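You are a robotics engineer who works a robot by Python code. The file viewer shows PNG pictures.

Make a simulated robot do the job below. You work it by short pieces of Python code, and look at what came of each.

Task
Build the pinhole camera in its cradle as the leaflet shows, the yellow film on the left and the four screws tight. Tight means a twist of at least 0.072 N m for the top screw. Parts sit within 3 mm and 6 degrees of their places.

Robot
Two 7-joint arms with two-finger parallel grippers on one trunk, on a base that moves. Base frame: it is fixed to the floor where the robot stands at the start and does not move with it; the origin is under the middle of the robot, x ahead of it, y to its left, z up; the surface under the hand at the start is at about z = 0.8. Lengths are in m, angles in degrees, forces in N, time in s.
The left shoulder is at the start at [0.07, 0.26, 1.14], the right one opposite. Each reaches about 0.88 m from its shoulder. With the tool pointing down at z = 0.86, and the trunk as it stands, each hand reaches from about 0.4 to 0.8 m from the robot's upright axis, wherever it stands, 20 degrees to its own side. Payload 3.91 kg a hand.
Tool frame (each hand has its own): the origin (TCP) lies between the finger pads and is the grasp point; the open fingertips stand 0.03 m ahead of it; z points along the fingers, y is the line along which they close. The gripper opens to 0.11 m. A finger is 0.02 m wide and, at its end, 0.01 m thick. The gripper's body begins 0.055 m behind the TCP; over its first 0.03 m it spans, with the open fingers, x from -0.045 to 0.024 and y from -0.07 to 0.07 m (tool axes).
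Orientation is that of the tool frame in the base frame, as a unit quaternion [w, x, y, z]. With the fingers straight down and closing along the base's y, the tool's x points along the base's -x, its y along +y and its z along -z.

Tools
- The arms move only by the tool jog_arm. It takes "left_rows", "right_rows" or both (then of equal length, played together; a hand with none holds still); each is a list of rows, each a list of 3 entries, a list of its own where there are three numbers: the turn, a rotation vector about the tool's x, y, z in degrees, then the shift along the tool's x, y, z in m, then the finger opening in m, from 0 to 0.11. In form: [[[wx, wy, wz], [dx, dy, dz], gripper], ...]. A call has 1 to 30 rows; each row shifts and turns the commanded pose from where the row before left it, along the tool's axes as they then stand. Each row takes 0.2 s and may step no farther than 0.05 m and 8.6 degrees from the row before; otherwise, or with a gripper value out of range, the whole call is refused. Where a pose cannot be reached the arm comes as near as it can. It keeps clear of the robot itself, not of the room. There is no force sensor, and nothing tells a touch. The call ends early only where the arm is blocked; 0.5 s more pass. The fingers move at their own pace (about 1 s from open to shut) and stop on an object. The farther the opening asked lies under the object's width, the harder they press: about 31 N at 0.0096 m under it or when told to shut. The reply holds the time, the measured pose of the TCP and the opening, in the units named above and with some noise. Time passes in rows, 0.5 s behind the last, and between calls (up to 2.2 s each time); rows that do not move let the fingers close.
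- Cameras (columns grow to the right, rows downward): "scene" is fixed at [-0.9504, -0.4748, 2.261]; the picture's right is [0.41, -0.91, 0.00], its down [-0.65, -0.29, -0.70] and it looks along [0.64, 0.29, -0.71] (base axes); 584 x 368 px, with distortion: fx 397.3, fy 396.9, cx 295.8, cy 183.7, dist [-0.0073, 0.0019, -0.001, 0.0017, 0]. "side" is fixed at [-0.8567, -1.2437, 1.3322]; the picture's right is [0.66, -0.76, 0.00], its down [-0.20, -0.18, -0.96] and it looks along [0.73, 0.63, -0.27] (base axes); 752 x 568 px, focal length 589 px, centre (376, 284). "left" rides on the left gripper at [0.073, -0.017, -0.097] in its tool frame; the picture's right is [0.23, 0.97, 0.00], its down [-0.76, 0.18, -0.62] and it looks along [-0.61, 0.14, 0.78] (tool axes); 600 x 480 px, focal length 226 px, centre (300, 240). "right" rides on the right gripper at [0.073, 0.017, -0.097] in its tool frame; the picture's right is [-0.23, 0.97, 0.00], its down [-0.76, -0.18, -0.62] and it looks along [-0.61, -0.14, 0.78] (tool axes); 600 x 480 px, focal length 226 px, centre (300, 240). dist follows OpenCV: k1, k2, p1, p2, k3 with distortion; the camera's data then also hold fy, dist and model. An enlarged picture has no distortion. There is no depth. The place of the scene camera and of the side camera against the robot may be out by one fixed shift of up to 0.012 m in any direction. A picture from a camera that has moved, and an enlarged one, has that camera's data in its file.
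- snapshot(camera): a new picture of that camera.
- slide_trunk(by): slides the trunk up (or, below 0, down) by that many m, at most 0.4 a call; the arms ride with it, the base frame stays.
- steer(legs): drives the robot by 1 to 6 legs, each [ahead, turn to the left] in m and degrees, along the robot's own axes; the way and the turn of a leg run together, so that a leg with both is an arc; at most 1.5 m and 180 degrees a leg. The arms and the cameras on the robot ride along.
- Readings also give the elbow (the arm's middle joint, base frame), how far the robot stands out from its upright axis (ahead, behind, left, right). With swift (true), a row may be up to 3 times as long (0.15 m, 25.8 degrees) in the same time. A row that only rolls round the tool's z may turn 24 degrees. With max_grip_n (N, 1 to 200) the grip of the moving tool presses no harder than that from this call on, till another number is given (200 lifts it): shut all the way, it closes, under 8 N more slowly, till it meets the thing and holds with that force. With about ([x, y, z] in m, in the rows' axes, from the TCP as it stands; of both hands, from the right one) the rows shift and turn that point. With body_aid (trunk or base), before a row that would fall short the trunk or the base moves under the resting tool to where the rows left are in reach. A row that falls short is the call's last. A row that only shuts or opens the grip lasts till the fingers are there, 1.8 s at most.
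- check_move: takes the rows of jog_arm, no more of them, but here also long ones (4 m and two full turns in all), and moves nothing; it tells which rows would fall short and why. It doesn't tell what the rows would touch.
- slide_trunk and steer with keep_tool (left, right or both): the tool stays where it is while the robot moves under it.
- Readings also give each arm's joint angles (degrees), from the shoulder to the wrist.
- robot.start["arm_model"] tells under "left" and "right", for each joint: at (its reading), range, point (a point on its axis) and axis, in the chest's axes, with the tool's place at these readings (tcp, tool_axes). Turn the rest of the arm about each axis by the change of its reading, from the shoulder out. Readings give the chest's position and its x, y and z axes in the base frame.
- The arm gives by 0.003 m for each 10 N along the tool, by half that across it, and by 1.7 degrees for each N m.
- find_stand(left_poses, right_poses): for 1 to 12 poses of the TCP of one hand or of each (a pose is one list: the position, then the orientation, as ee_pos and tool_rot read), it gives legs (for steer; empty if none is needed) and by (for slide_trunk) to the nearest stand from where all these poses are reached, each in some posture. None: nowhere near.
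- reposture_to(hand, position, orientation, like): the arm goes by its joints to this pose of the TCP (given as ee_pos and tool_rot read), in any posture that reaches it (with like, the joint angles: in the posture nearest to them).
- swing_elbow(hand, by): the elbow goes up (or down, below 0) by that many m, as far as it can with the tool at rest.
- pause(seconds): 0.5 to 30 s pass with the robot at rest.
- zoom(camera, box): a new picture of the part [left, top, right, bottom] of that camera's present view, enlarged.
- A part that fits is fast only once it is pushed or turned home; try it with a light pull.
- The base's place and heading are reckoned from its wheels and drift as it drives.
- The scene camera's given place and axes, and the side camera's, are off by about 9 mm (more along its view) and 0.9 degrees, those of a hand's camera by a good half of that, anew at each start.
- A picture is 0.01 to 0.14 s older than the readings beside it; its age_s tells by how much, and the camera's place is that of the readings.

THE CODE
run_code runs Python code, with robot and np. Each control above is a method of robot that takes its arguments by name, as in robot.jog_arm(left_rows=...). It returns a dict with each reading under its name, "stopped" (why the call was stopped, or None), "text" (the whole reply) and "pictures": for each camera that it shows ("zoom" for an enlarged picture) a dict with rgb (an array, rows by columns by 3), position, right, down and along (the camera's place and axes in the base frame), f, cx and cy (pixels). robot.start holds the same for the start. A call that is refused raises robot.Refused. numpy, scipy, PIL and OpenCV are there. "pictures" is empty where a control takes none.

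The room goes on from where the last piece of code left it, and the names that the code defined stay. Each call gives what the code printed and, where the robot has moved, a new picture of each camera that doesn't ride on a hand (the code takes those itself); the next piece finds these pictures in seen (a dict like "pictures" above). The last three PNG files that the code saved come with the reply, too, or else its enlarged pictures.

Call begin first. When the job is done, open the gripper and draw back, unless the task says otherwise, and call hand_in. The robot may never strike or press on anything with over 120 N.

Request:
begin()

```text
The code runs in /workdir/runs/start0.
time: 0.0
left_ee_pos: [0.3154, -0.0412, 1.0757]
left_tool_rot: [0.001, 0.001, 1.0, -0.001]
left_opening: 0.1101
left_joint angles: [131.7, -4.2, -89.7, 116.8, -65.6, 34.9, -141.0]
left_elbow: [0.3456, 0.2003, 1.3884]
right_ee_pos: [0.3859, -0.5235, 1.0797]
right_tool_rot: [0.001, 0.0, 1.0, 0.001]
right_opening: 0.1104
right_joint angles: [-10.1, 128.1, 11.6, 110.0, -74.3, 34.4, 122.4]
right_elbow: [0.1419, -0.555, 1.3675]
trunk travel left (down, up): [-0.65, 0.29]
robot x, y, heading: [0.002, 0.0003, -0.1]
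stands out: [0.44, 0.284, 0.323, 0.636]
chest position: [-0.0006, -0.0012, 1.1404]
chest axes: [[1.0, 0.0, -0.0001], [0.0, 1.0, 0.0003], [0.0001, -0.0003, 1.0]]
at 0 s; pictures: scene, side
```

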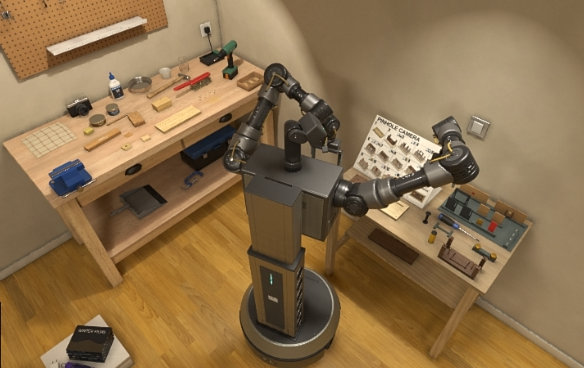

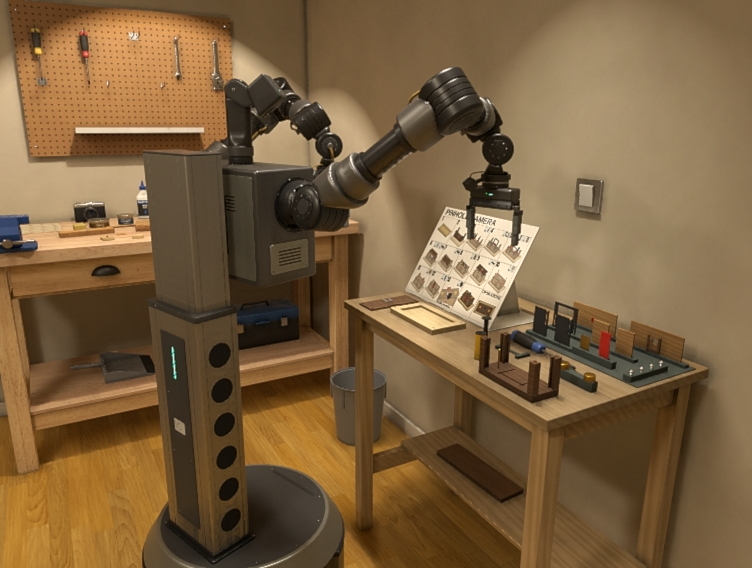

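```python
from PIL import Image
import cv2, os
print(robot.start.keys())
print(robot.start["arm_model"])
def save(p,name):
    Image.fromarray(p['rgb']).save(name)
r=robot.zoom(camera='side',box=[400,195,550,335]); save(r['pictures']['zoom'],'a.png'); print(r['pictures']['zoom']['rgb'].shape)
r=robot.snapshot(camera='left'); save(r['pictures']['left'],'b.png')
r=robot.snapshot(camera='right'); save(r['pictures']['right'],'c.png')
print(r['text'])
```

```text
dict_keys(['stopped', 'text', 'time', 'left_ee_pos', 'left_tool_rot', 'left_opening', 'left_joint angles', 'left_elbow', 'right_ee_pos', 'right_tool_rot', 'right_opening', 'right_joint angles', 'right_elbow', 'trunk travel left (down, up)', 'robot x, y, heading', 'stands out', 'chest position', 'chest axes', 'pictures', 'arm_model'])
{'left': {'at': [131.74, -4.22, -89.66, 116.81, -65.56, 34.92, -141.01], 'range': [[-66.0, 170.0], [-23.0, 147.0], [-147.0, 147.0], [2.0, 144.0], [-84.0, 84.0], [-115.0, 115.0], [-172.0, 172.0]], 'point': [[0.0699, 0.1881, 0.0], [0.0699, 0.2604, 0.0], [0.1543, 0.2521, 0.0754], [0.3496, 0.2017, 0.2499], [0.2793, -0.0132, 0.189], [0.3138, -0.0411, 0.1254], [0.3138, -0.0411, 0.0704]], 'axis': [[0.0, -1.0, 0.0003], [-0.6659, 0.0002, 0.7461], [-0.744, 0.0735, -0.6641], [0.6656, -0.0061, -0.7463], [-0.6375, 0.5153, -0.5727], [0.6287, 0.7776, -0.0001], [-0.0002, 0.0003, 1.0]], 'slides': [False, False, False, False, False, False, False], 'tcp': [0.3138, -0.0411, -0.0646], 'tool_axes': [[-1.0, -0.0007, -0.0002], [-0.0007, 1.0, -0.0003], [0.0002, -0.0003, -1.0]]}, 'right': {'at': [-10.12, 128.11, 11.6, 110.05, -74.27, 34.38, 122.41], 'range': [[-66.0, 170.0], [-23.0, 147.0], [-147.0, 147.0], [2.0, 144.0], [-84.0, 84.0], [-115.0, 115.0], [-172.0, 172.0]], 'point': [[0.0699, -0.1875, 0.0001], [0.0699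, -0.2599, 0.0001], [0.0822, -0.3492, 0.0691], [0.1416, -0.5537, 0.2296], [0.363, -0.4857, 0.1953], [0.3865, -0.5227, 0.1313], [0.3865, -0.5227, 0.0763]], 'axis': [[0.0, -1.0, 0.0003], [-0.9845, 0.0, 0.1755], [0.1083, -0.7867, 0.6078], [-0.0626, 0.6047, 0.7939], [0.4419, -0.6965, 0.5654], [0.8444, 0.5358, 0.0001], [0.0005, -0.0007, -1.0]], 'slides': [False, False, False, False, False, False, False], 'tcp': [0.3866, -0.5228, -0.0587], 'tool_axes': [[-1.0, 0.0002, -0.0005], [0.0002, 1.0, -0.0007], [0.0005, -0.0007, -1.0]]}}
(568, 752, 3)
taken
at 0 s; pictures: a.png, b.png, c.png
```

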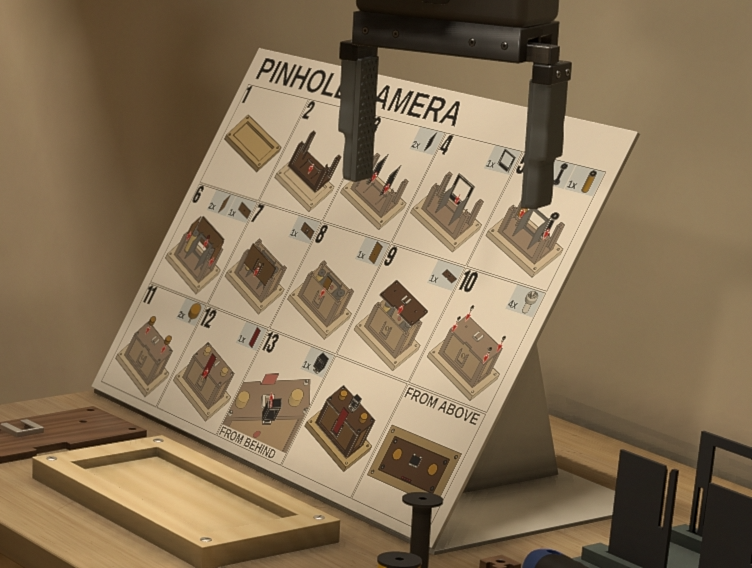

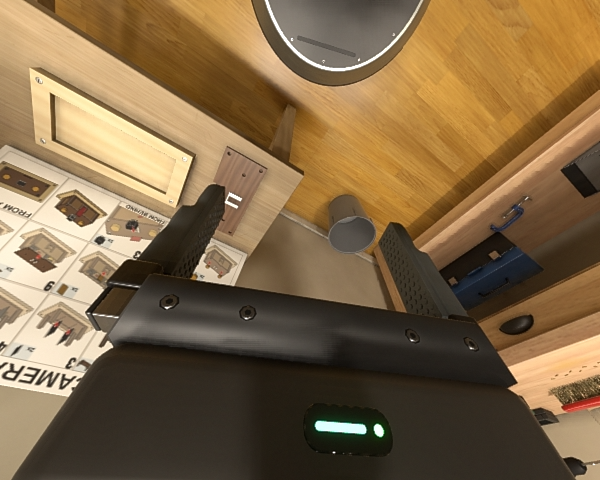

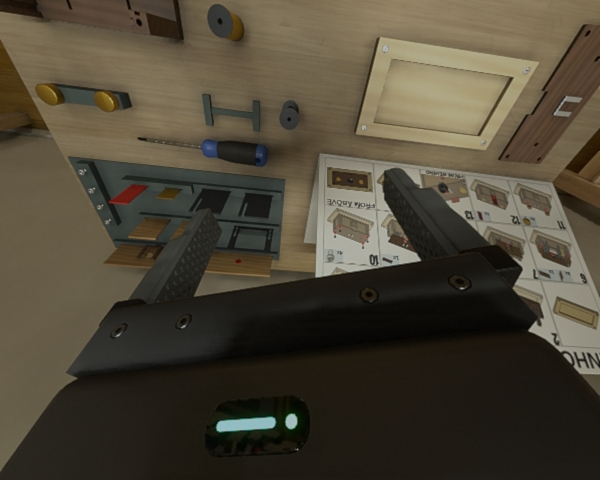

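```python
def Z(cam,box,name=None):
    r=robot.zoom(camera=cam,box=[float(b) for b in box]); p=r['pictures']['zoom']
    if name: save(p,name)
    return p
p=Z('side',[460,300,590,410],'a.png')
p=Z('side',[520,285,700,400],'b.png')
p=Z('scene',[410,175,540,290],'c.png')
print({k:v for k,v in p.items() if k!='rgb'})
```

```text
{'position': array([-0.9504, -0.4748,  2.261 ]), 'right': array([ 0.4067, -0.9136,  0.    ]), 'down': array([-0.6488, -0.2888, -0.704 ]), 'along': array([ 0.6432,  0.2863, -0.7102]), 'f': 1281.3, 'cx': -286.0, 'cy': 27.9, 'age_s': 0.069}
at 0 s; pictures: a.png, b.png, c.png
```

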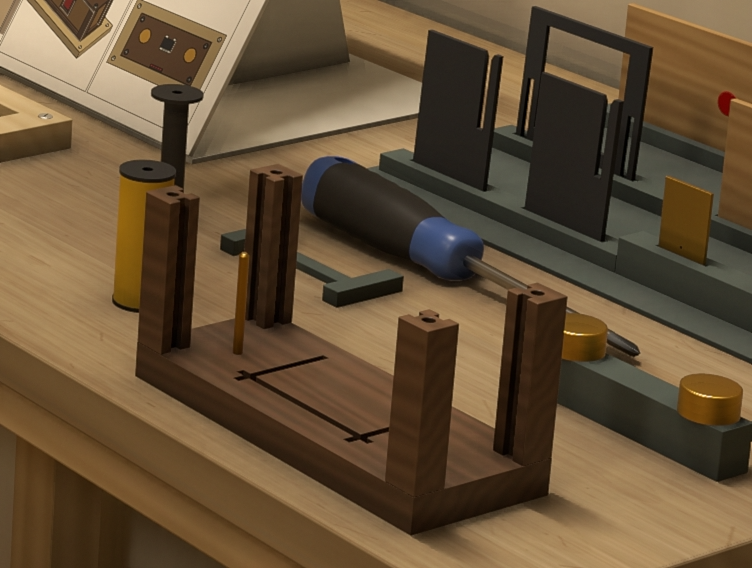

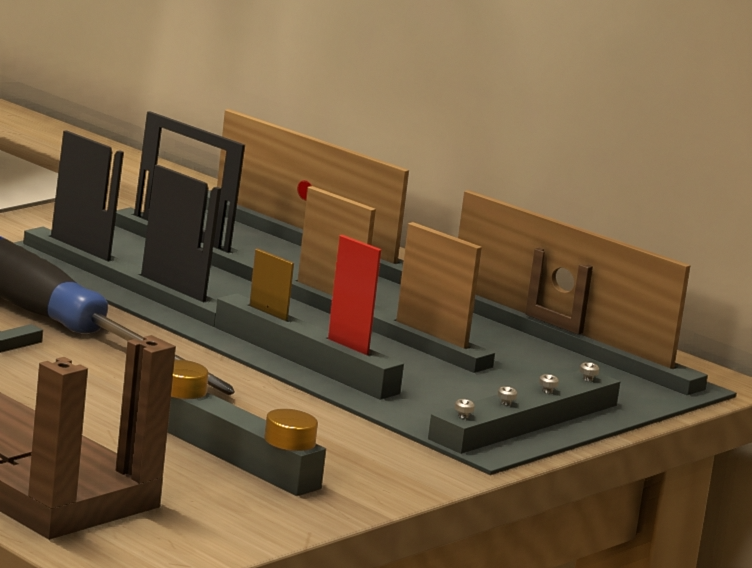

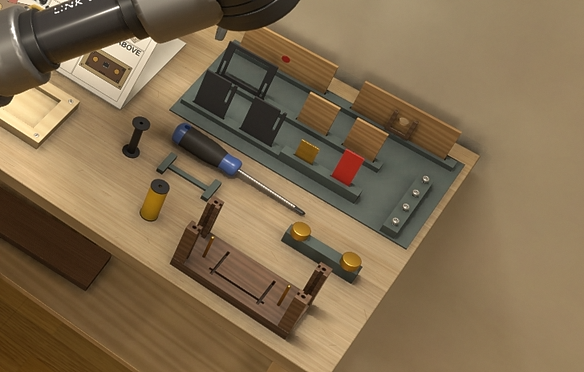

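```python
from scipy.spatial.transform import Rotation as Rot
import time
r=robot.snapshot(camera='right'); print(r.keys()); pr=r['pictures']['right']; print({k:v for k,v in pr.items() if k!='rgb'})
print({k:v for k,v in robot.start['pictures']['side'].items() if k!='rgb'})
print({k:v for k,v in robot.start['pictures']['scene'].items() if k!='rgb'})
def ray(p,u,v):
    d=np.array(p['along'])+np.array(p['right'])*(u-p['cx'])/p['f']+np.array(p['down'])*(v-p['cy'])/p.get('fy',p['f'])
    return np.array(p['position']),d/np.linalg.norm(d)
def onz(p,u,v,z):
    o,d=ray(p,u,v); return o+d*(z-o[2])/d[2]
def proj(p,X):
    X=np.asarray(X,float)-p['position']; z=X@p['along']
    return np.stack([p['cx']+p['f']*(X@p['right'])/z,p['cy']+p.get('fy',p['f'])*(X@p['down'])/z],-1)
def tri(obs):
    A=np.zeros((3,3));b=np.zeros(3);L=[]
    for p,u,v in obs:
        o,d=ray(p,u,v);M=np.eye(3)-np.outer(d,d);A+=M;b+=M@o;L.append((M,o))
    X=np.linalg.solve(A,b)
    return X,[round(float(np.linalg.norm(M@(X-o)))*1000,2) for M,o in L]
np.set_printoptions(precision=4,suppress=True,linewidth=160)
ps=robot.start['pictures']['side']
for nm,uv in dict(tl=(345,299),tr=(548,425),br=(708,370)).items(): print(nm,onz(ps,*uv,0.8))
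for nm,uv in dict(c1=(378,37),c2=(538,62),c3=(486,150),c4=(355,135),lf1=(319,153),lf2=(555,175),yel=(232,28),blk=(291,113),knob=(50,93),k2=(107,100)).items(): print(nm,onz(pr,*uv,0.81))
```

```text
dict_keys(['stopped', 'text', 'taken', 'pictures'])
{'position': array([ 0.313 , -0.5073,  1.1772]), 'right': array([2.278e-01, 9.737e-01, 2.000e-04]), 'down': array([ 0.7612, -0.1782,  0.6235]), 'along': array([ 0.6071, -0.1419, -0.7819]), 'f': 225.5, 'cx': 300.0, 'cy': 240.0, 'age_s': 0.036}
{'position': array([-0.8567, -1.2437,  1.3322]), 'right': array([ 0.6553, -0.7553,  0.    ]), 'down': array([-0.2027, -0.1758, -0.9633]), 'along': array([ 0.7276,  0.6313, -0.2683]), 'f': 589.2, 'cx': 376.0, 'cy': 284.0, 'age_s': 0.111}
{'position': array([-0.9504, -0.4748,  2.261 ]), 'right': array([ 0.4067, -0.9136,  0.    ]), 'down': array([-0.6488, -0.2888, -0.704 ]), 'along': array([ 0.6432,  0.2863, -0.7102]), 'f': 397.3, 'cx': 295.8, 'cy': 183.7, 'fy': 396.9, 'dist': array([-0.0073,  0.0019, -0.001 ,  0.0017,  0.    ]), 'model': 'radial', 'age_s': 0.069}
tl [ 0.3937 -0.0322  0.8   ]
tr [ 0.0719 -0.8503  0.8   ]
br [ 0.5324 -1.0094  0.8   ]
c1 [ 0.3132 -0.4102  0.81  ]
c2 [ 0.3841 -0.2114  0.81  ]
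c3 [ 0.488  -0.2464  0.81  ]
c4 [ 0.4186 -0.4461  0.81  ]
lf1 [ 0.4325 -0.5041  0.81  ]
lf2 [ 0.5595 -0.1213  0.81  ]
yel [ 0.2654 -0.5792  0.81  ]
blk [ 0.3679 -0.5334  0.81  ]
knob [ 0.2692 -0.8488  0.81  ]
k2 [ 0.294  -0.7789  0.81  ]
at 0 s; pictures: none, as the robot has not moved
```

```python
S={'last':robot.start}
def q2R(q): return Rot.from_quat([q[1],q[2],q[3],q[0]]).as_matrix()
def R2q(R):
    x=Rot.from_matrix(R).as_quat(); return [float(x[3]),float(x[0]),float(x[1]),float(x[2])]
def meas(h): 
    r=S['last']; return np.array(r[h+'_ee_pos'],float),q2R(r[h+'_tool_rot'])
CMD={h:list(meas(h))+[0.11] for h in('left','right')}
def Rz(a): return Rot.from_euler('z',a,degrees=True).as_matrix()
def Ry(a): return Rot.from_euler('y',a,degrees=True).as_matrix()
def Rx(a): return Rot.from_euler('x',a,degrees=True).as_matrix()
R0=np.diag([-1.,1,-1])
def down(yaw=0,tilt=0,roll=0):
    # yaw about base z; tilt>0: fingers point forward
    return Rz(yaw)@Ry(-tilt)@Rx(roll)@R0
def mkrows(p0,Ra,p1,Rb,g,step=0.04,astep=7.5,nmin=1):
    w=Rot.from_matrix(Ra.T@Rb).as_rotvec(degrees=True)
    n=int(max(nmin,np.ceil(np.linalg.norm(p1-p0)/step-1e-9),np.ceil(np.linalg.norm(w)/astep-1e-9)))
    rows=[];R=Ra
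    for i in range(n):
        rows.append([[float(a) for a in w/n],[float(a) for a in R.T@(p1-p0)/n],float(g)])
        R=R@Rot.from_rotvec(w/n,degrees=True).as_matrix()
    return rows
def sync(h):
    p,R=meas(h); CMD[h][0]=p; CMD[h][1]=R
def play(h,rows,**kw):
    for i in range(0,len(rows),30):
        ch=rows[i:i+30]
        r=robot.jog_arm(**{h+'_rows':ch},**kw); S['last']=r
        p,R,g=CMD[h]
        for w,d,g in ch:
            p=p+R@np.array(d); R=R@Rot.from_rotvec(w,degrees=True).as_matrix()
        CMD[h]=[p,R,g]
        if r['stopped']:
            print('STOPPED',r['stopped']); print(r['text']); sync(h); return r
    return r
def status(h):
    p,R=meas(h); r=S['last']
    e=Rot.from_matrix(R@CMD[h][1].T).as_rotvec(degrees=True)
    print(h,'p',p,'err mm',((p-CMD[h][0])*1000).round(1),'rot',e.round(2),'open',r[h+'_opening'],'J',r[h+'_joint angles'],'t',r['time'])
def move(h,p=None,R=None,g=None,step=0.04,astep=7.5,nmin=1,quiet=False,**kw):
    p0,Ra,g0=CMD[h]
    p=p0 if p is None else np.array(p,float); R=Ra if R is None else R; g=g0 if g is None else g
    r=play(h,mkrows(p0,Ra,p,R,g,step,astep,nmin),**kw)
    if not quiet: status(h)
    return r
def check(h,p,R):
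    p0,Ra,g0=CMD[h]
    rows=mkrows(p0,Ra,np.array(p,float),R,g0,0.06,12)
    r=robot.check_move(**{h+'_rows':rows}); print(r['text']); return r
def snap(cam,name=None,flip=False):
    p=robot.snapshot(camera=cam)['pictures'][cam]
    if name: Image.fromarray(p['rgb'][::-1,::-1] if flip else p['rgb']).save(name)
    return p
check('right',[0.40,-0.30,1.17],down(-21,30))
```

```text
right hand would fall short: row 4, 5 (row 4: joint 2, 7 at its end (1 is at the shoulder); short by 0.041 m and 6.0 degrees; another posture of the arm reaches the last pose; with body_aid the robot looks for a place from which the rows are in reach)
at 0 s; pictures: scene, side
```

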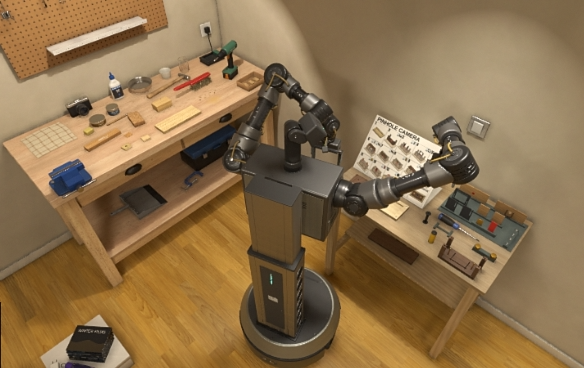

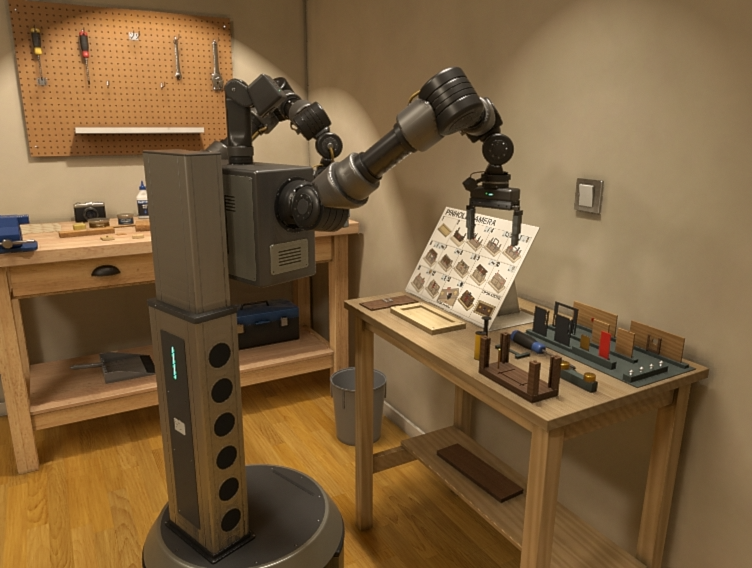

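```python
AM=robot.start['arm_model']
def fk(h,q,chest=None,full=False):
    m=AM[h]; R=np.eye(3); t=np.zeros(3); pts=[];axs=[]
    for i in range(7):
        a=np.array(m['axis'][i]);a=a/np.linalg.norm(a);p=np.array(m['point'][i])
        pts.append(R@p+t);axs.append(R@a)
        Ri=Rot.from_rotvec(a*np.radians(q[i]-m['at'][i])).as_matrix()
        t=R@(p-Ri@p)+t; R=R@Ri
    p=R@np.array(m['tcp'])+t; Rt=R@np.array(m['tool_axes']).T
    if chest is None: chest=(np.array(S['last']['chest position']),np.array(S['last']['chest axes']).T)
    c,C=chest
    if full: return C@p+c,C@Rt,[C@x+c for x in pts],[C@x for x in axs]
    return C@p+c,C@Rt
print(fk('right',S['last']['right_joint angles']))
from scipy.optimize import least_squares
def ik(h,p,R,q0,chest=None,w=0.002):
    lo,hi=np.array(AM[h]['range']).T; mid=(lo+hi)/2; half=(hi-lo)/2
    def res(q):
        pp,RR=fk(h,q,chest)
        return np.r_[(pp-p)*10,Rot.from_matrix(RR@R.T).as_rotvec()*2,w*((q-mid)/half)**3]
    s=least_squares(res,np.clip(q0,lo+.1,hi-.1),bounds=(lo,hi),x_scale=50,max_nfev=60)
    return s.x,np.linalg.norm(s.fun[:6]),np.min(np.minimum(s.x-lo,hi-s.x))
for P,yaw,tl in [([0.43,-0.42,1.13],5,30),([0.45,-0.36,1.13],-10,30),([0.47,-0.33,1.13],-21,30)]:
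    check('right',P,down(yaw,tl))
    print(ik('right',np.array(P),down(yaw,tl),S['last']['right_joint angles']))
```

```text
(array([ 0.386 , -0.5241,  1.0817]), array([[-1.    ,  0.001 ,  0.0007],
       [ 0.001 ,  1.    , -0.0001],
       [-0.0007, -0.0001, -1.    ]]))
every row is in reach
(array([  0.2559, 125.3628,  20.0281, 130.2727, -57.1524,  15.163 , 145.6276]), np.float64(2.9329548181106038e-06), np.float64(13.727268180463284))
right hand would fall short: row 4 (row 4: joint 7 at its end (1 is at the shoulder); short by 0.009 m and 2.0 degrees; the last pose is in reach with the trunk moved by -0.05 m; with body_aid the robot looks for a place from which the rows are in reach)
(array([-32.98  , 125.6059,  67.6658, 131.8469, -84.    ,  11.4794, 172.    ]), np.float64(0.07485449378887077), np.float64(2.842170943040401e-14))
right hand would fall short: row 3, 4 (row 3: joint 7 at its end (1 is at the shoulder); short by 0.008 m and 1.0 degrees; another posture of the arm reaches the last pose; with body_aid the robot looks for a place from which the rows are in reach)
(array([-36.0995, 133.1339,  66.3183, 121.5606, -84.    ,  14.4892, 172.    ]), np.float64(0.41698051342912235), np.float64(2.842170943040401e-14))
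at 0 s; pictures: scene, side
```

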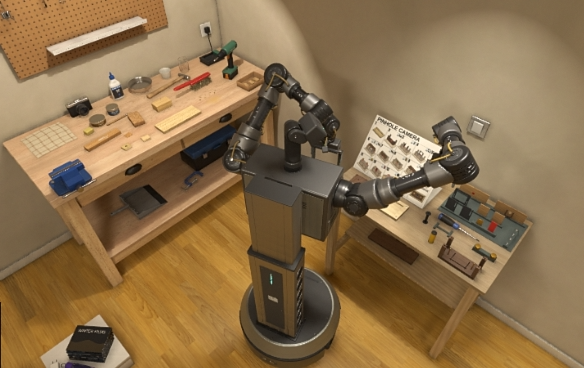

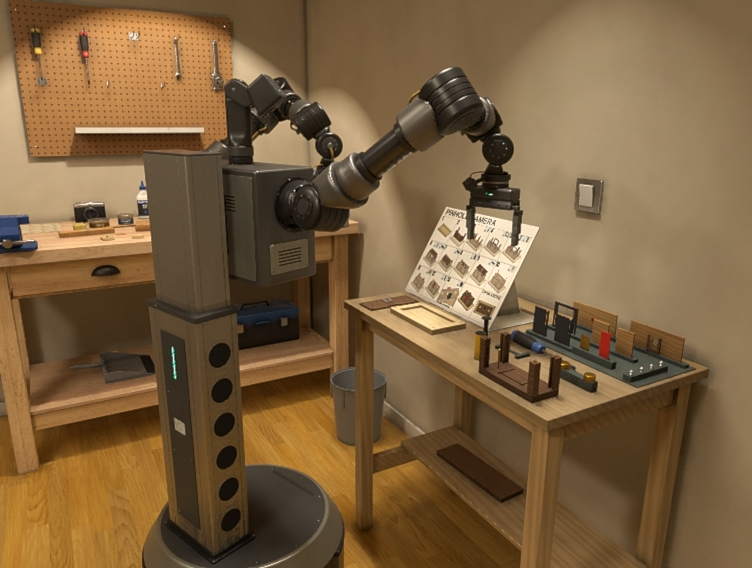

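```python
move('right',[0.43,-0.42,1.13],down(8,32))
pr=snap('right','a.png',True)
```

```text
right p [ 0.4322 -0.4199  1.1306] err mm [2.2 0.1 0.6] rot [-0.09  0.25 -0.27] open 0.1104 J [1.1, 122.5, 21.0, 130.2, -58.2, 14.5, 142.0] t 1.6
at 2 s; pictures: scene, side, a.png
```

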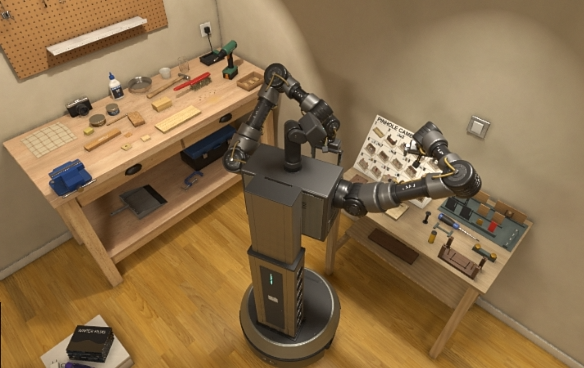

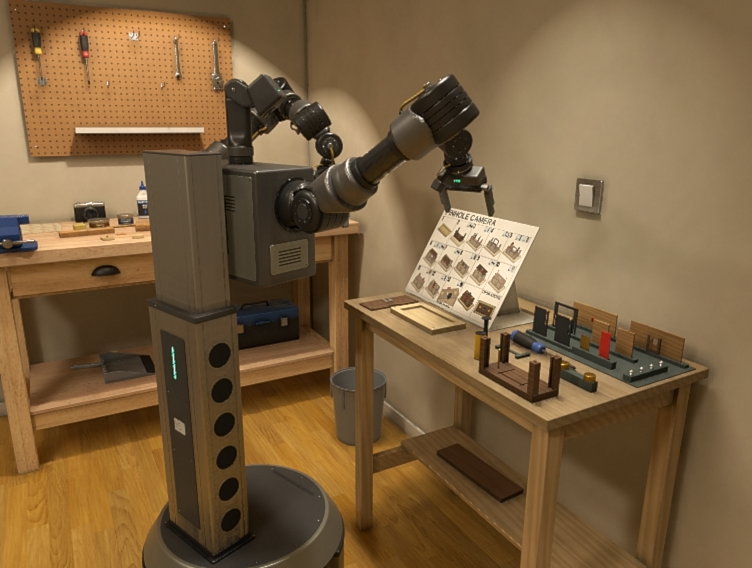

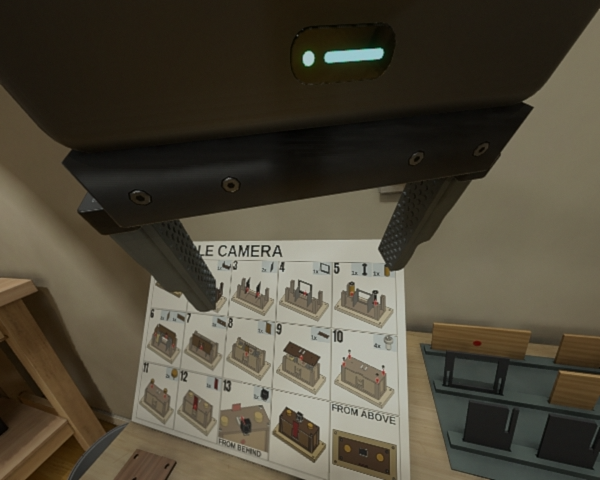

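```python
def flip(p):
    q=dict(p); H,W=p['rgb'].shape[:2]
    q['rgb']=np.ascontiguousarray(p['rgb'][::-1,::-1]); q['right']=-np.array(p['right']); q['down']=-np.array(p['down']); q['cx']=W-p['cx']; q['cy']=H-p['cy']
    return q
def ZF(cam,box,name=None,up=1):
    l,t,r_,b=box
    p=flip(Z(cam,[600-r_,480-b,600-l,480-t]))
    if name:
        im=Image.fromarray(p['rgb'])
        if up!=1: im=im.resize((int(im.width*up),int(im.height*up)),Image.LANCZOS)
        im.save(name)
    return p
ZF('right',[225,255,335,335],'a.png',1.6)
ZF('right',[315,255,415,335],'b.png',1.6)
ZF('right',[140,300,275,385],'c.png',1.6);
```

```text
at 2 s; pictures: a.png, b.png, c.png
```

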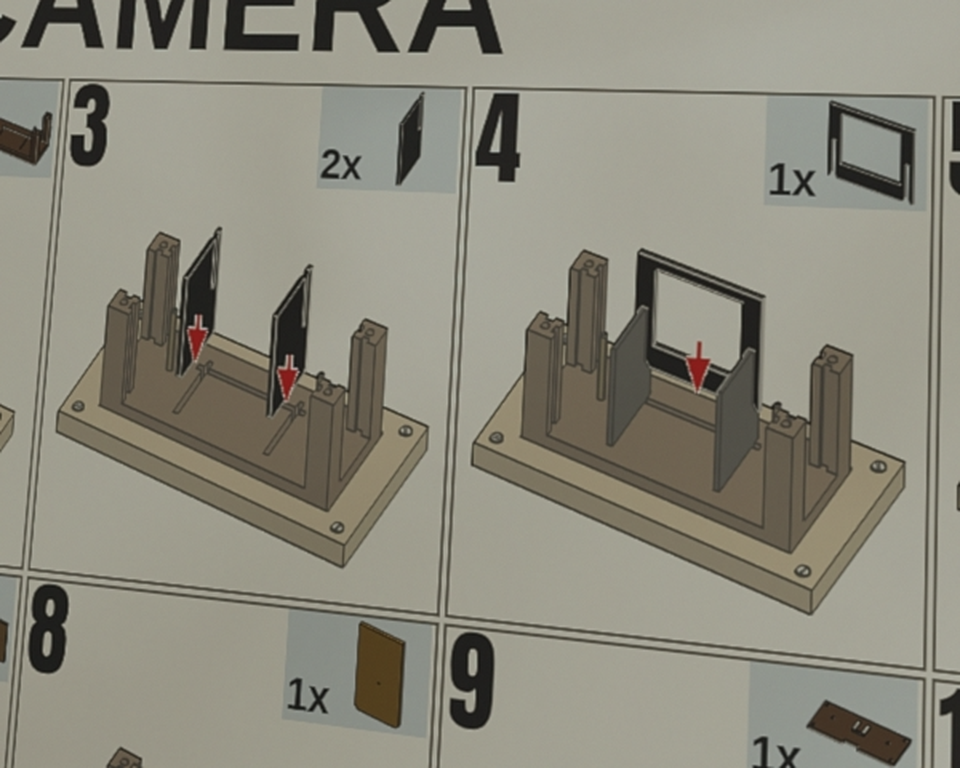

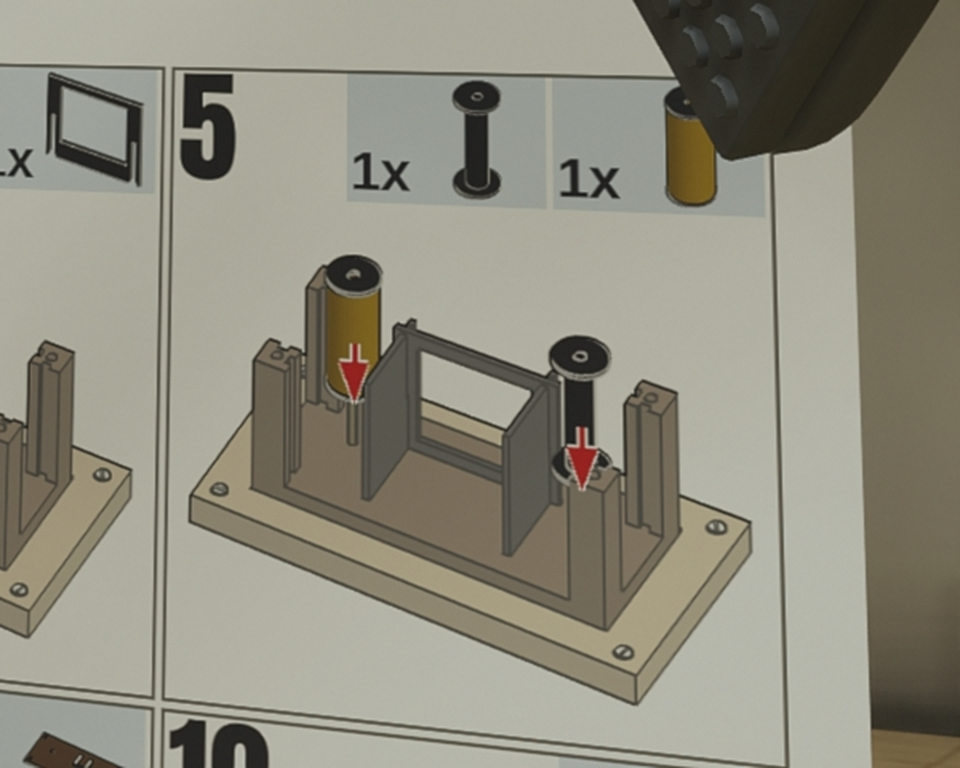

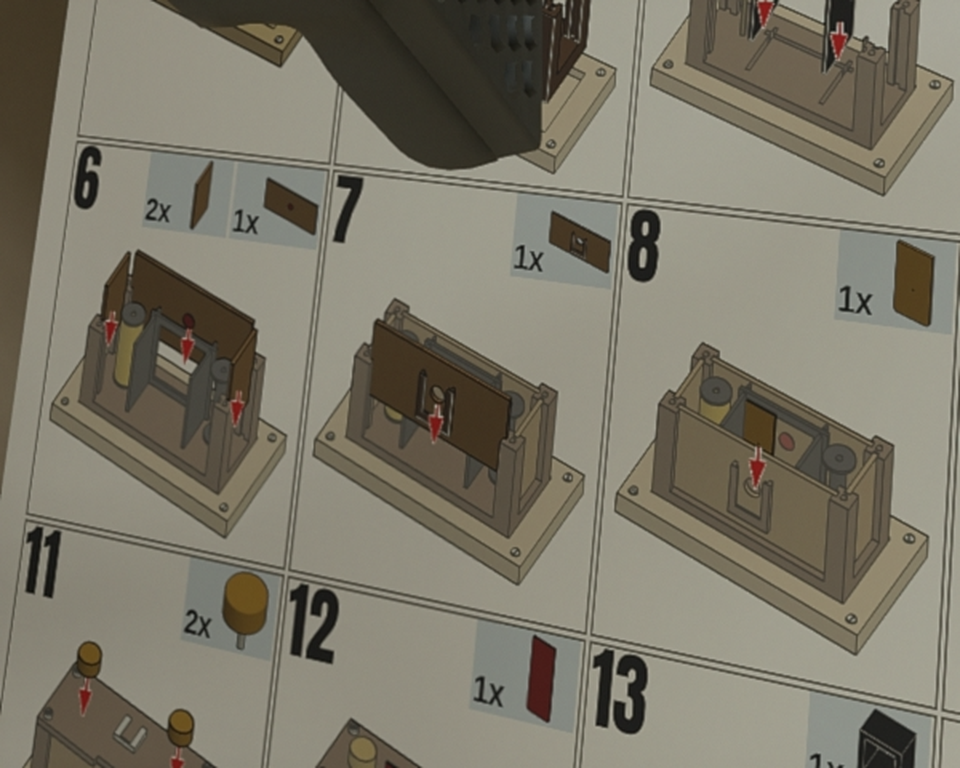

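```python
ZF('right',[270,318,405,410],'a.png',1.6)
ZF('right',[135,360,275,465],'b.png',1.6)
ZF('right',[265,385,405,480],'c.png',1.6);
```

```text
at 2 s; pictures: a.png, b.png, c.png
```

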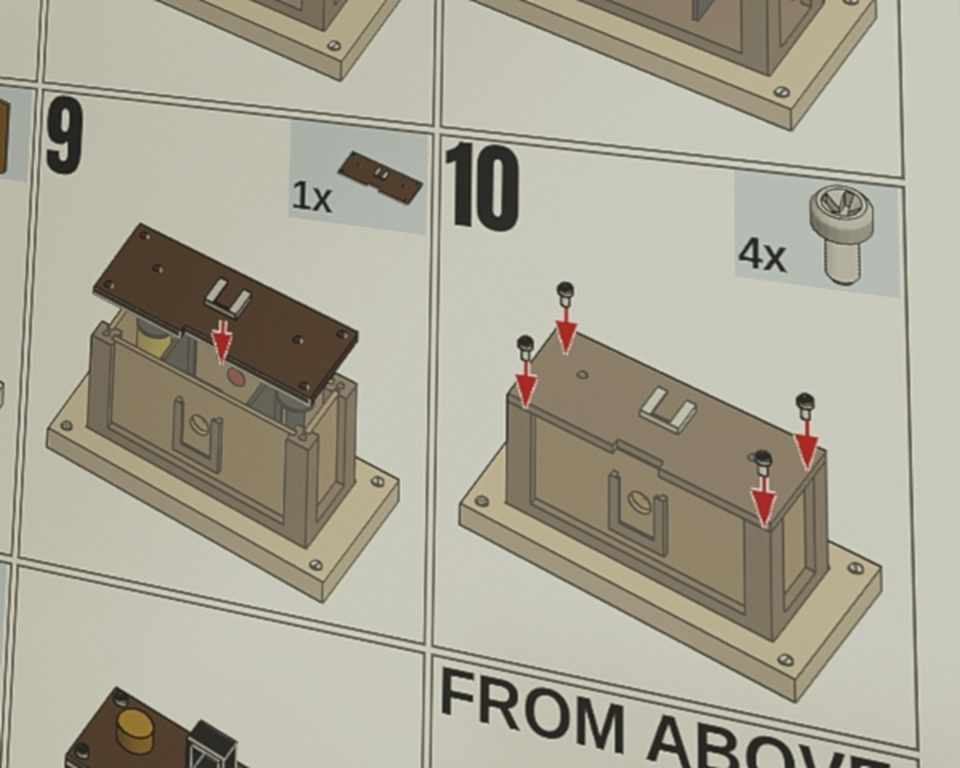

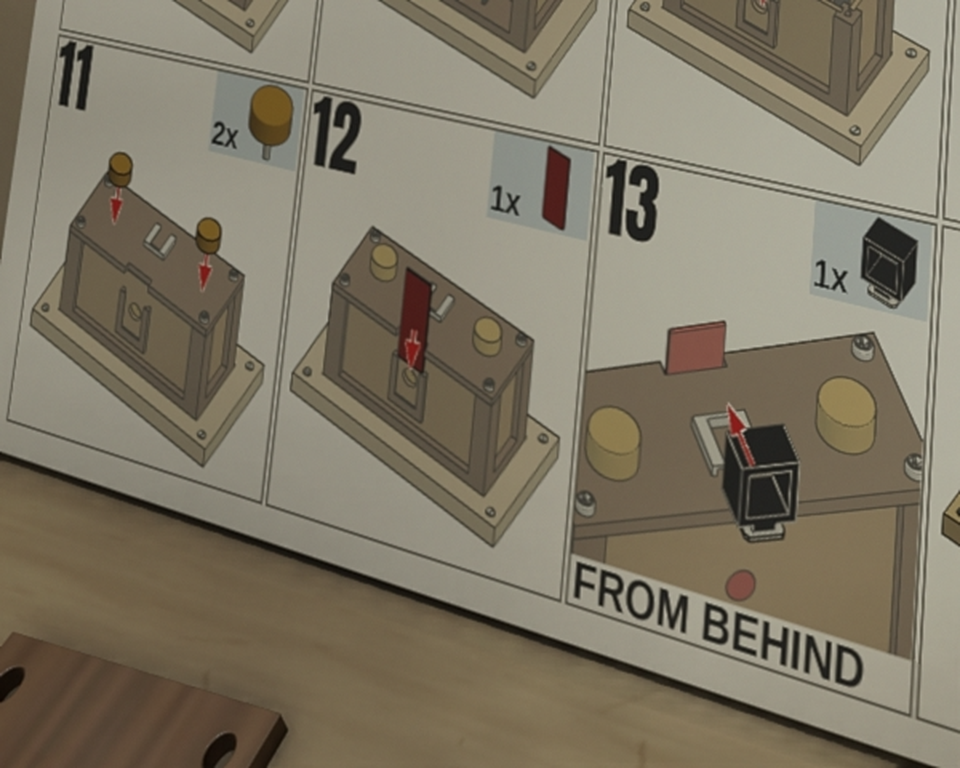

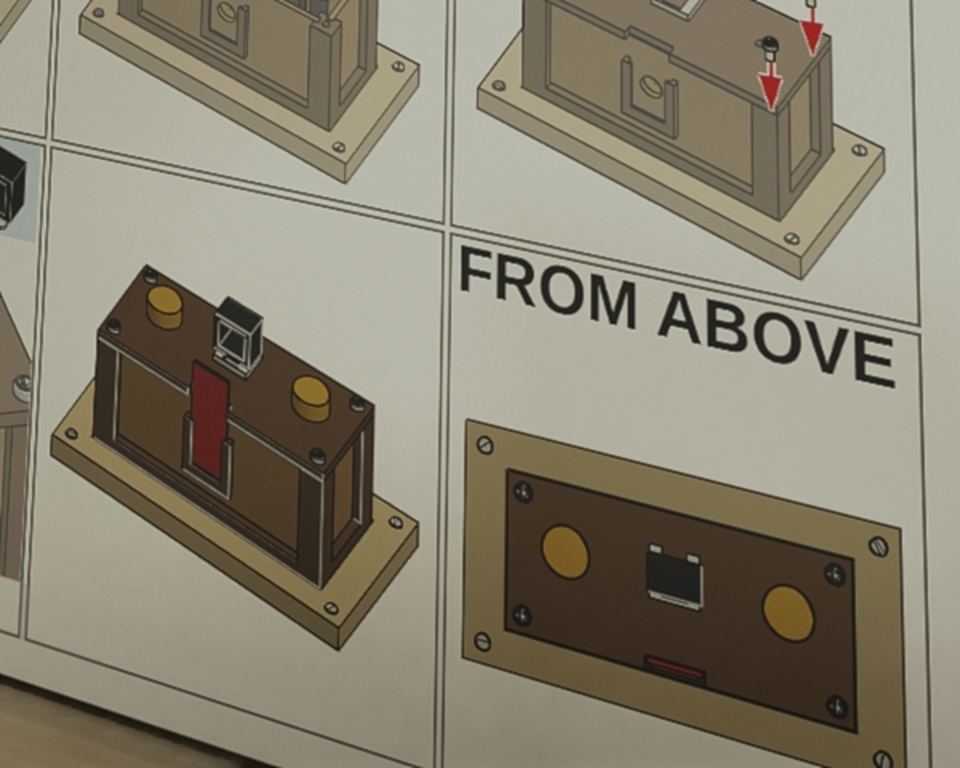

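```python
Z('side',[420,205,500,265],'a.png');Z('side',[340,270,560,400],'b.png');Z('scene',[320,160,540,330],'c.png');
```

```text
at 2 s; pictures: a.png, b.png, c.png
```

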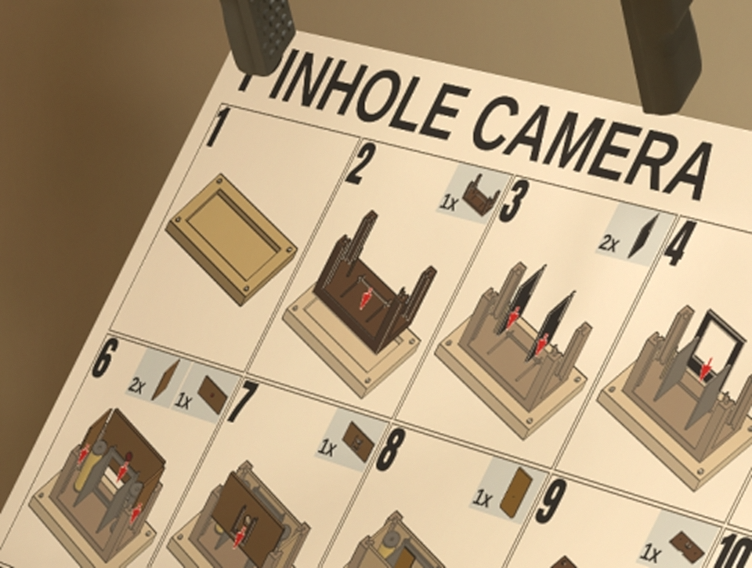

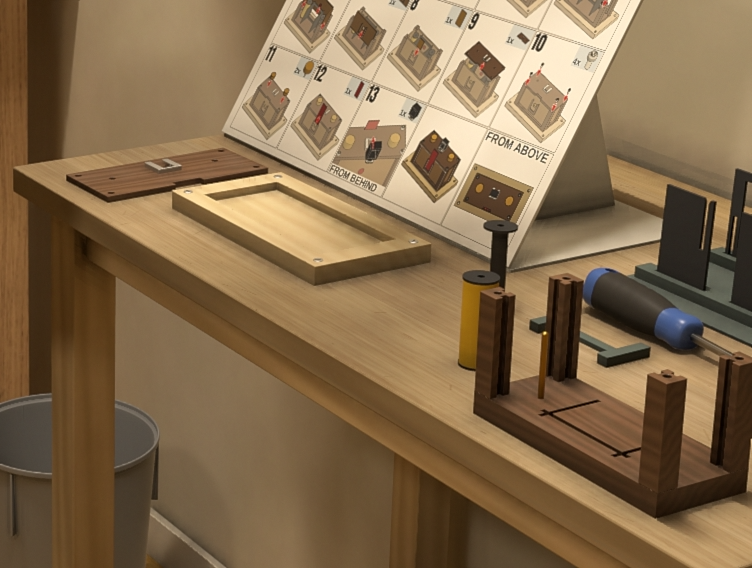

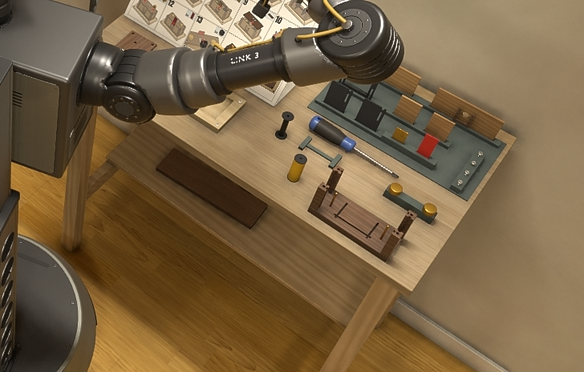

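```python
Z('scene',[10,70,170,190],'a.png');Z('scene',[130,30,280,130],'b.png');Z('side',[0,170,180,270],'c.png');
```

```text
at 2 s; pictures: a.png, b.png, c.png
```

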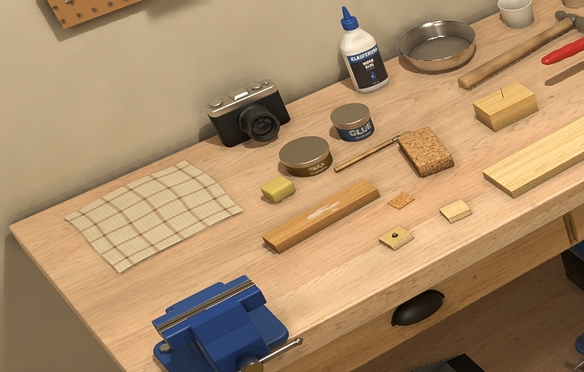

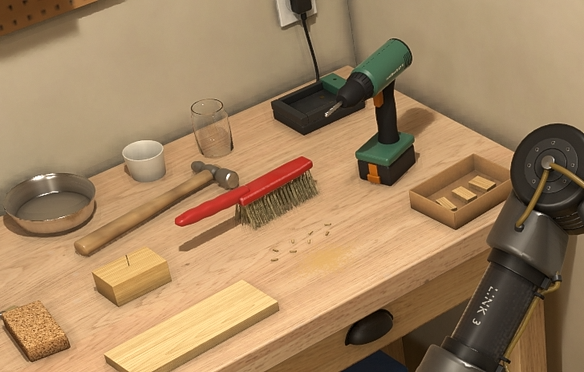

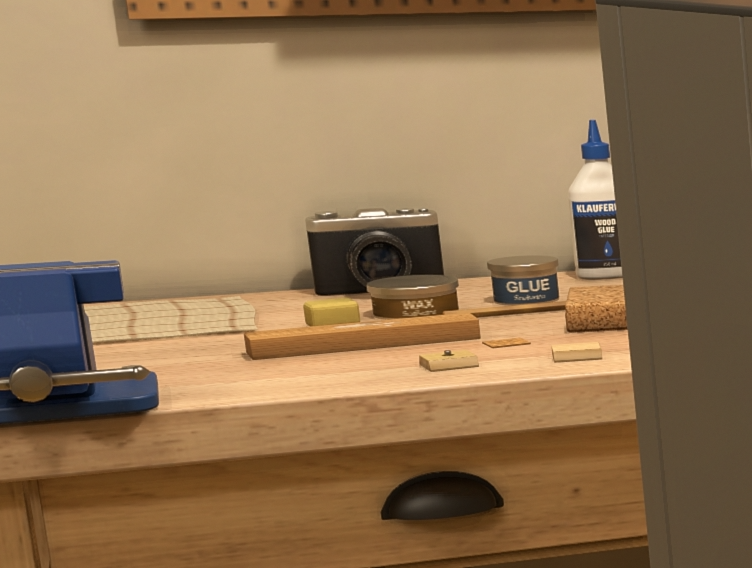

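```python
for i in range(4):
    r=robot.pause(seconds=0.5); S['last']=r; status('right'); print(r['chest position'],r['robot x, y, heading'], snap('right')['position'])
check('right',[0.56,-0.60,1.10],down(55,0))
```

```text
right p [ 0.432  -0.4202  1.1304] err mm [ 2.  -0.2  0.4] rot [ 0.02  0.25 -0.24] open 0.1104 J [1.1, 122.4, 20.9, 130.2, -58.2, 14.6, 141.9] t 2.1
[-0.0006, -0.0012, 1.1403] [0.002, 0.0003, -0.1] [ 0.317  -0.4207  1.172 ]
right p [ 0.432  -0.4202  1.1304] err mm [ 2.  -0.2  0.4] rot [ 0.02  0.25 -0.24] open 0.1104 J [1.1, 122.4, 20.9, 130.2, -58.2, 14.6, 141.9] t 2.6
[-0.0006, -0.0012, 1.1403] [0.002, 0.0003, -0.1] [ 0.317  -0.4207  1.172 ]
right p [ 0.432  -0.4201  1.1304] err mm [ 2.  -0.1  0.4] rot [ 0.02  0.25 -0.24] open 0.1104 J [1.1, 122.4, 20.9, 130.2, -58.2, 14.6, 141.9] t 3.1
[-0.0006, -0.0012, 1.1403] [0.002, 0.0003, -0.1] [ 0.317  -0.4207  1.172 ]
right p [ 0.432  -0.4201  1.1304] err mm [ 2.  -0.1  0.4] rot [ 0.02  0.25 -0.24] open 0.1104 J [1.1, 122.4, 20.9, 130.2, -58.2, 14.6, 141.9] t 3.6
[-0.0006, -0.0012, 1.1403] [0.002, 0.0003, -0.1] [ 0.317  -0.4207  1.172 ]
right hand would fall short: row 5 (row 5: joint 2, 5 at its end (1 is at the shoulder); short by 0.009 m and 2.0 degrees; another posture of the arm reaches the last pose; with body_aid the robot looks for a place from which the rows are in reach)
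at 4 s; pictures: scene, side
```

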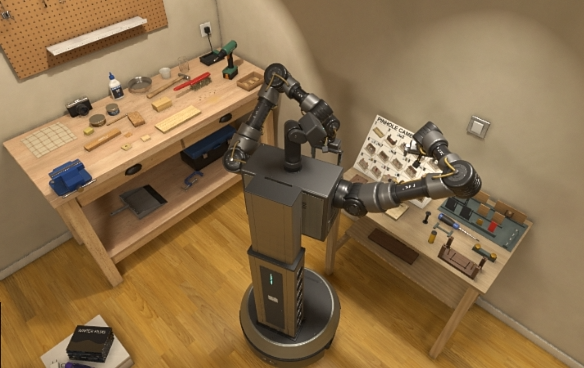

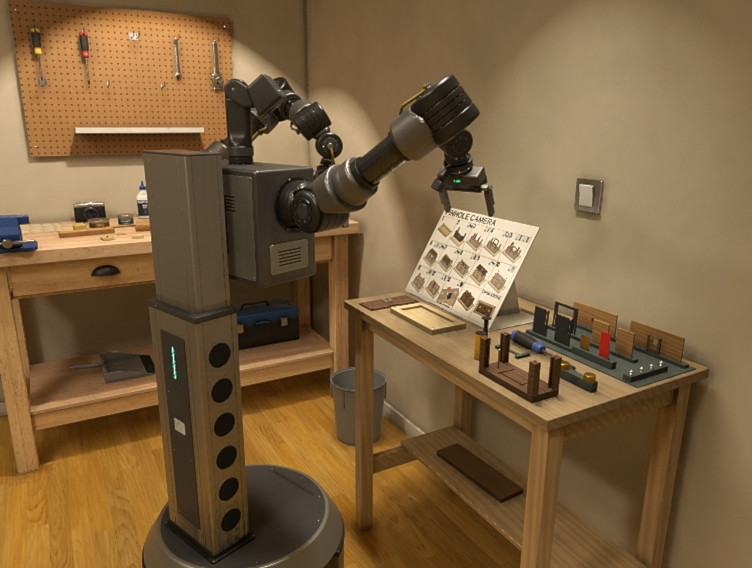

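```python
r=check('right',[0.52,-0.62,1.08],down(55,5))
if 'every row' in r['text']:
    move('right',[0.52,-0.62,1.08],down(55,5))
    pr=snap('right','a.png',True)
```

```text
every row is in reach
right p [ 0.522  -0.6205  1.0826] err mm [ 2.  -0.5  2.6] rot [ 0.11 -0.24 -0.18] open 0.1104 J [-37.2, 141.9, -0.7, 65.5, -51.4, 58.7, 51.8] t 6.3
at 6 s; pictures: scene, side, a.png
```

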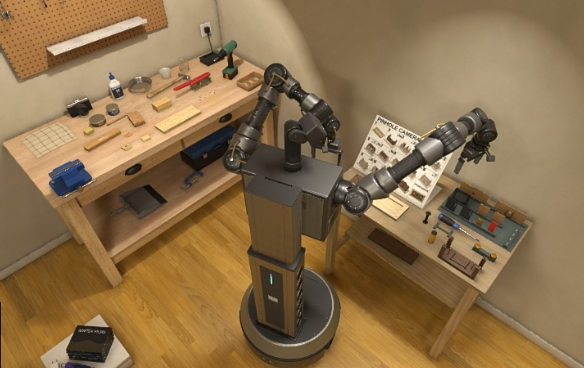

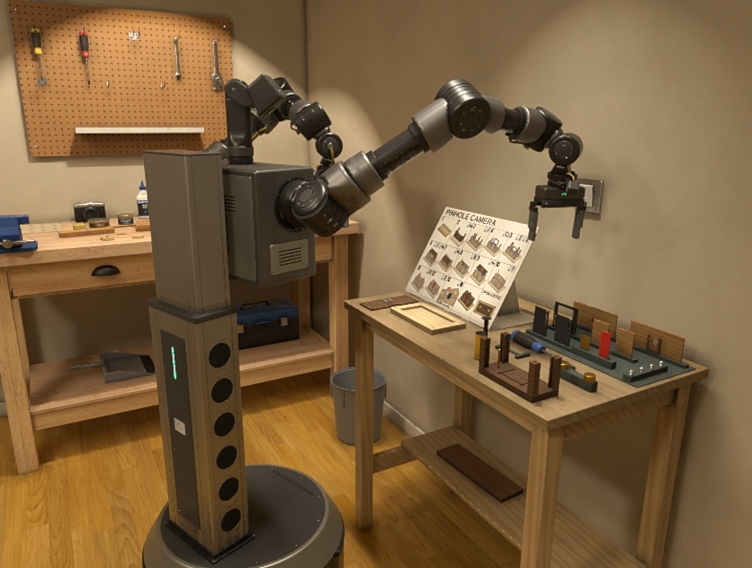

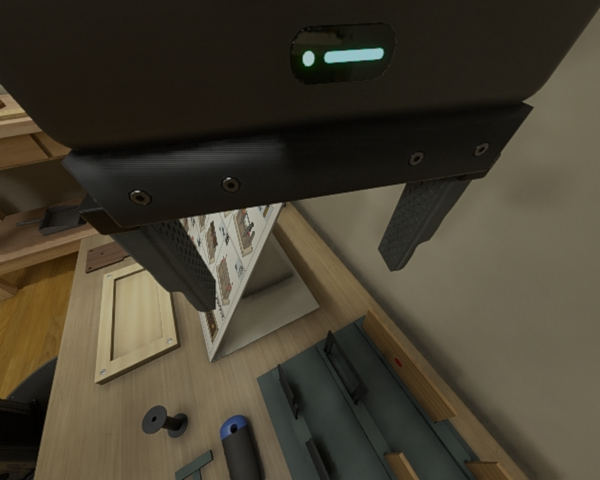

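```python
PIC={}
PIC['s1']=flip(pr)
ZF('right',[180,180,380,380],'b.png')
r=check('right',[0.36,-0.70,1.05],down(-21.5,10))
if 'every row' in r['text']:
    move('right',[0.36,-0.70,1.05],down(-21.5,10))
    PIC['s2']=flip(snap('right','a.png',True))
```

```text
every row is in reach
right p [ 0.3593 -0.7002  1.0526] err mm [-0.7 -0.2  2.6] rot [-0.23  0.34 -0.29] open 0.1104 J [2.6, 120.1, -13.3, 89.0, -70.1, 26.4, 113.9] t 9.7
at 10 s; pictures: scene, side, b.png, a.png
```

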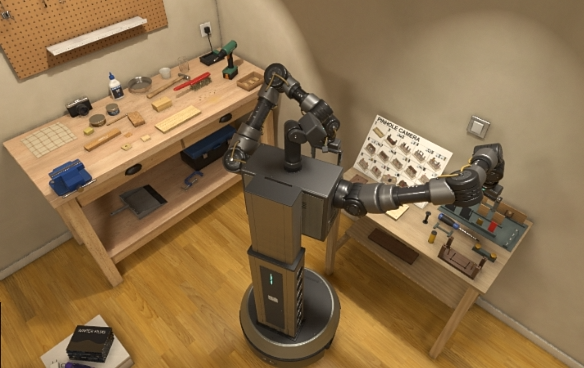

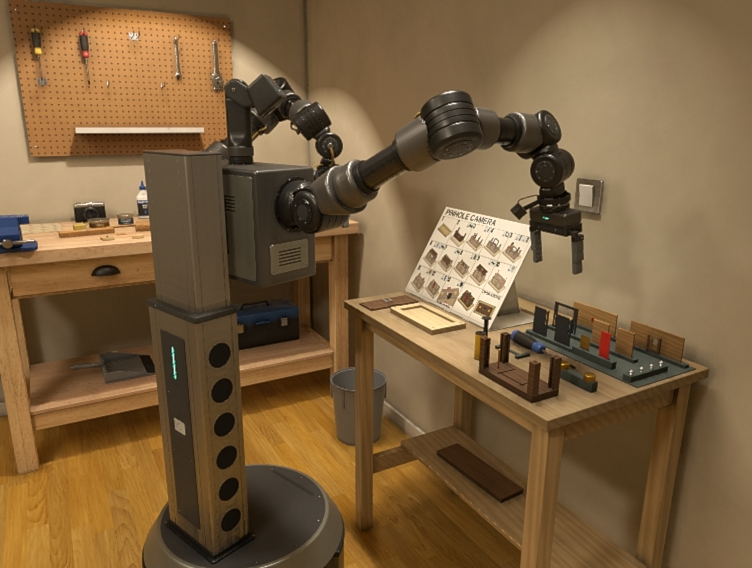

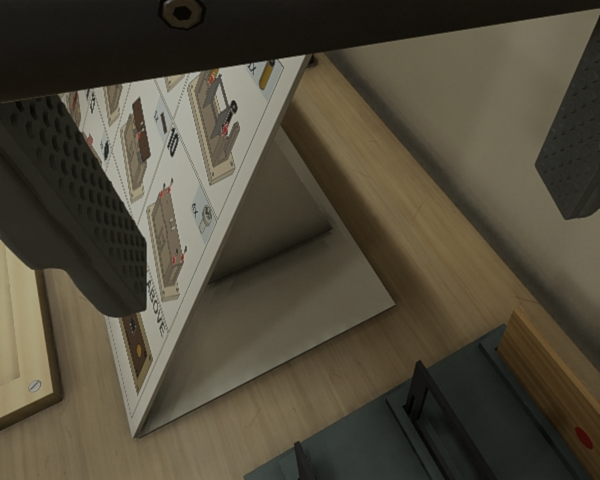

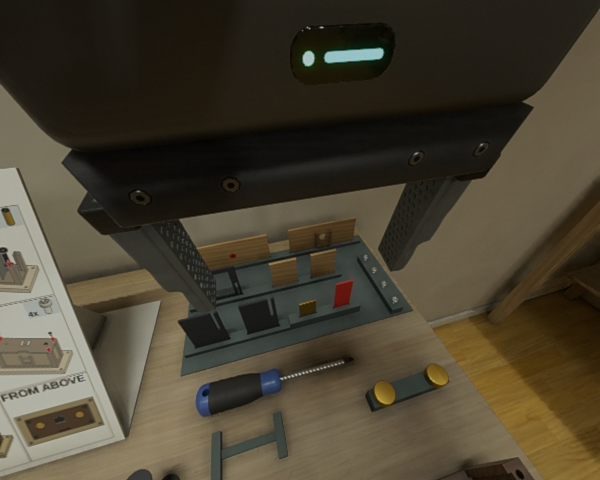

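```python
for P,yaw,tl in [([0.58,0.08,1.10],-45,25),([0.55,0.10,1.10],-45,35)]:
    r=check('left',P,down(yaw,tl))
    if 'every row' in r['text']:
        move('left',P,down(yaw,tl)); PIC['l1']=flip(snap('left','a.png',True)); break
```

```text
left hand would fall short: row 3, 4, 5 (row 3: joint 3, 7 at its end (1 is at the shoulder); short by 0.021 m and 4.0 degrees; another posture of the arm reaches the last pose; with body_aid the robot looks for a place from which the rows are in reach)
left hand would fall short: row 3, 4, 5 (row 3: joint 3, 7 at its end (1 is at the shoulder); short by 0.018 m and 4.0 degrees; another posture of the arm reaches the last pose; with body_aid the robot looks for a place from which the rows are in reach)
at 10 s; pictures: scene, side
```

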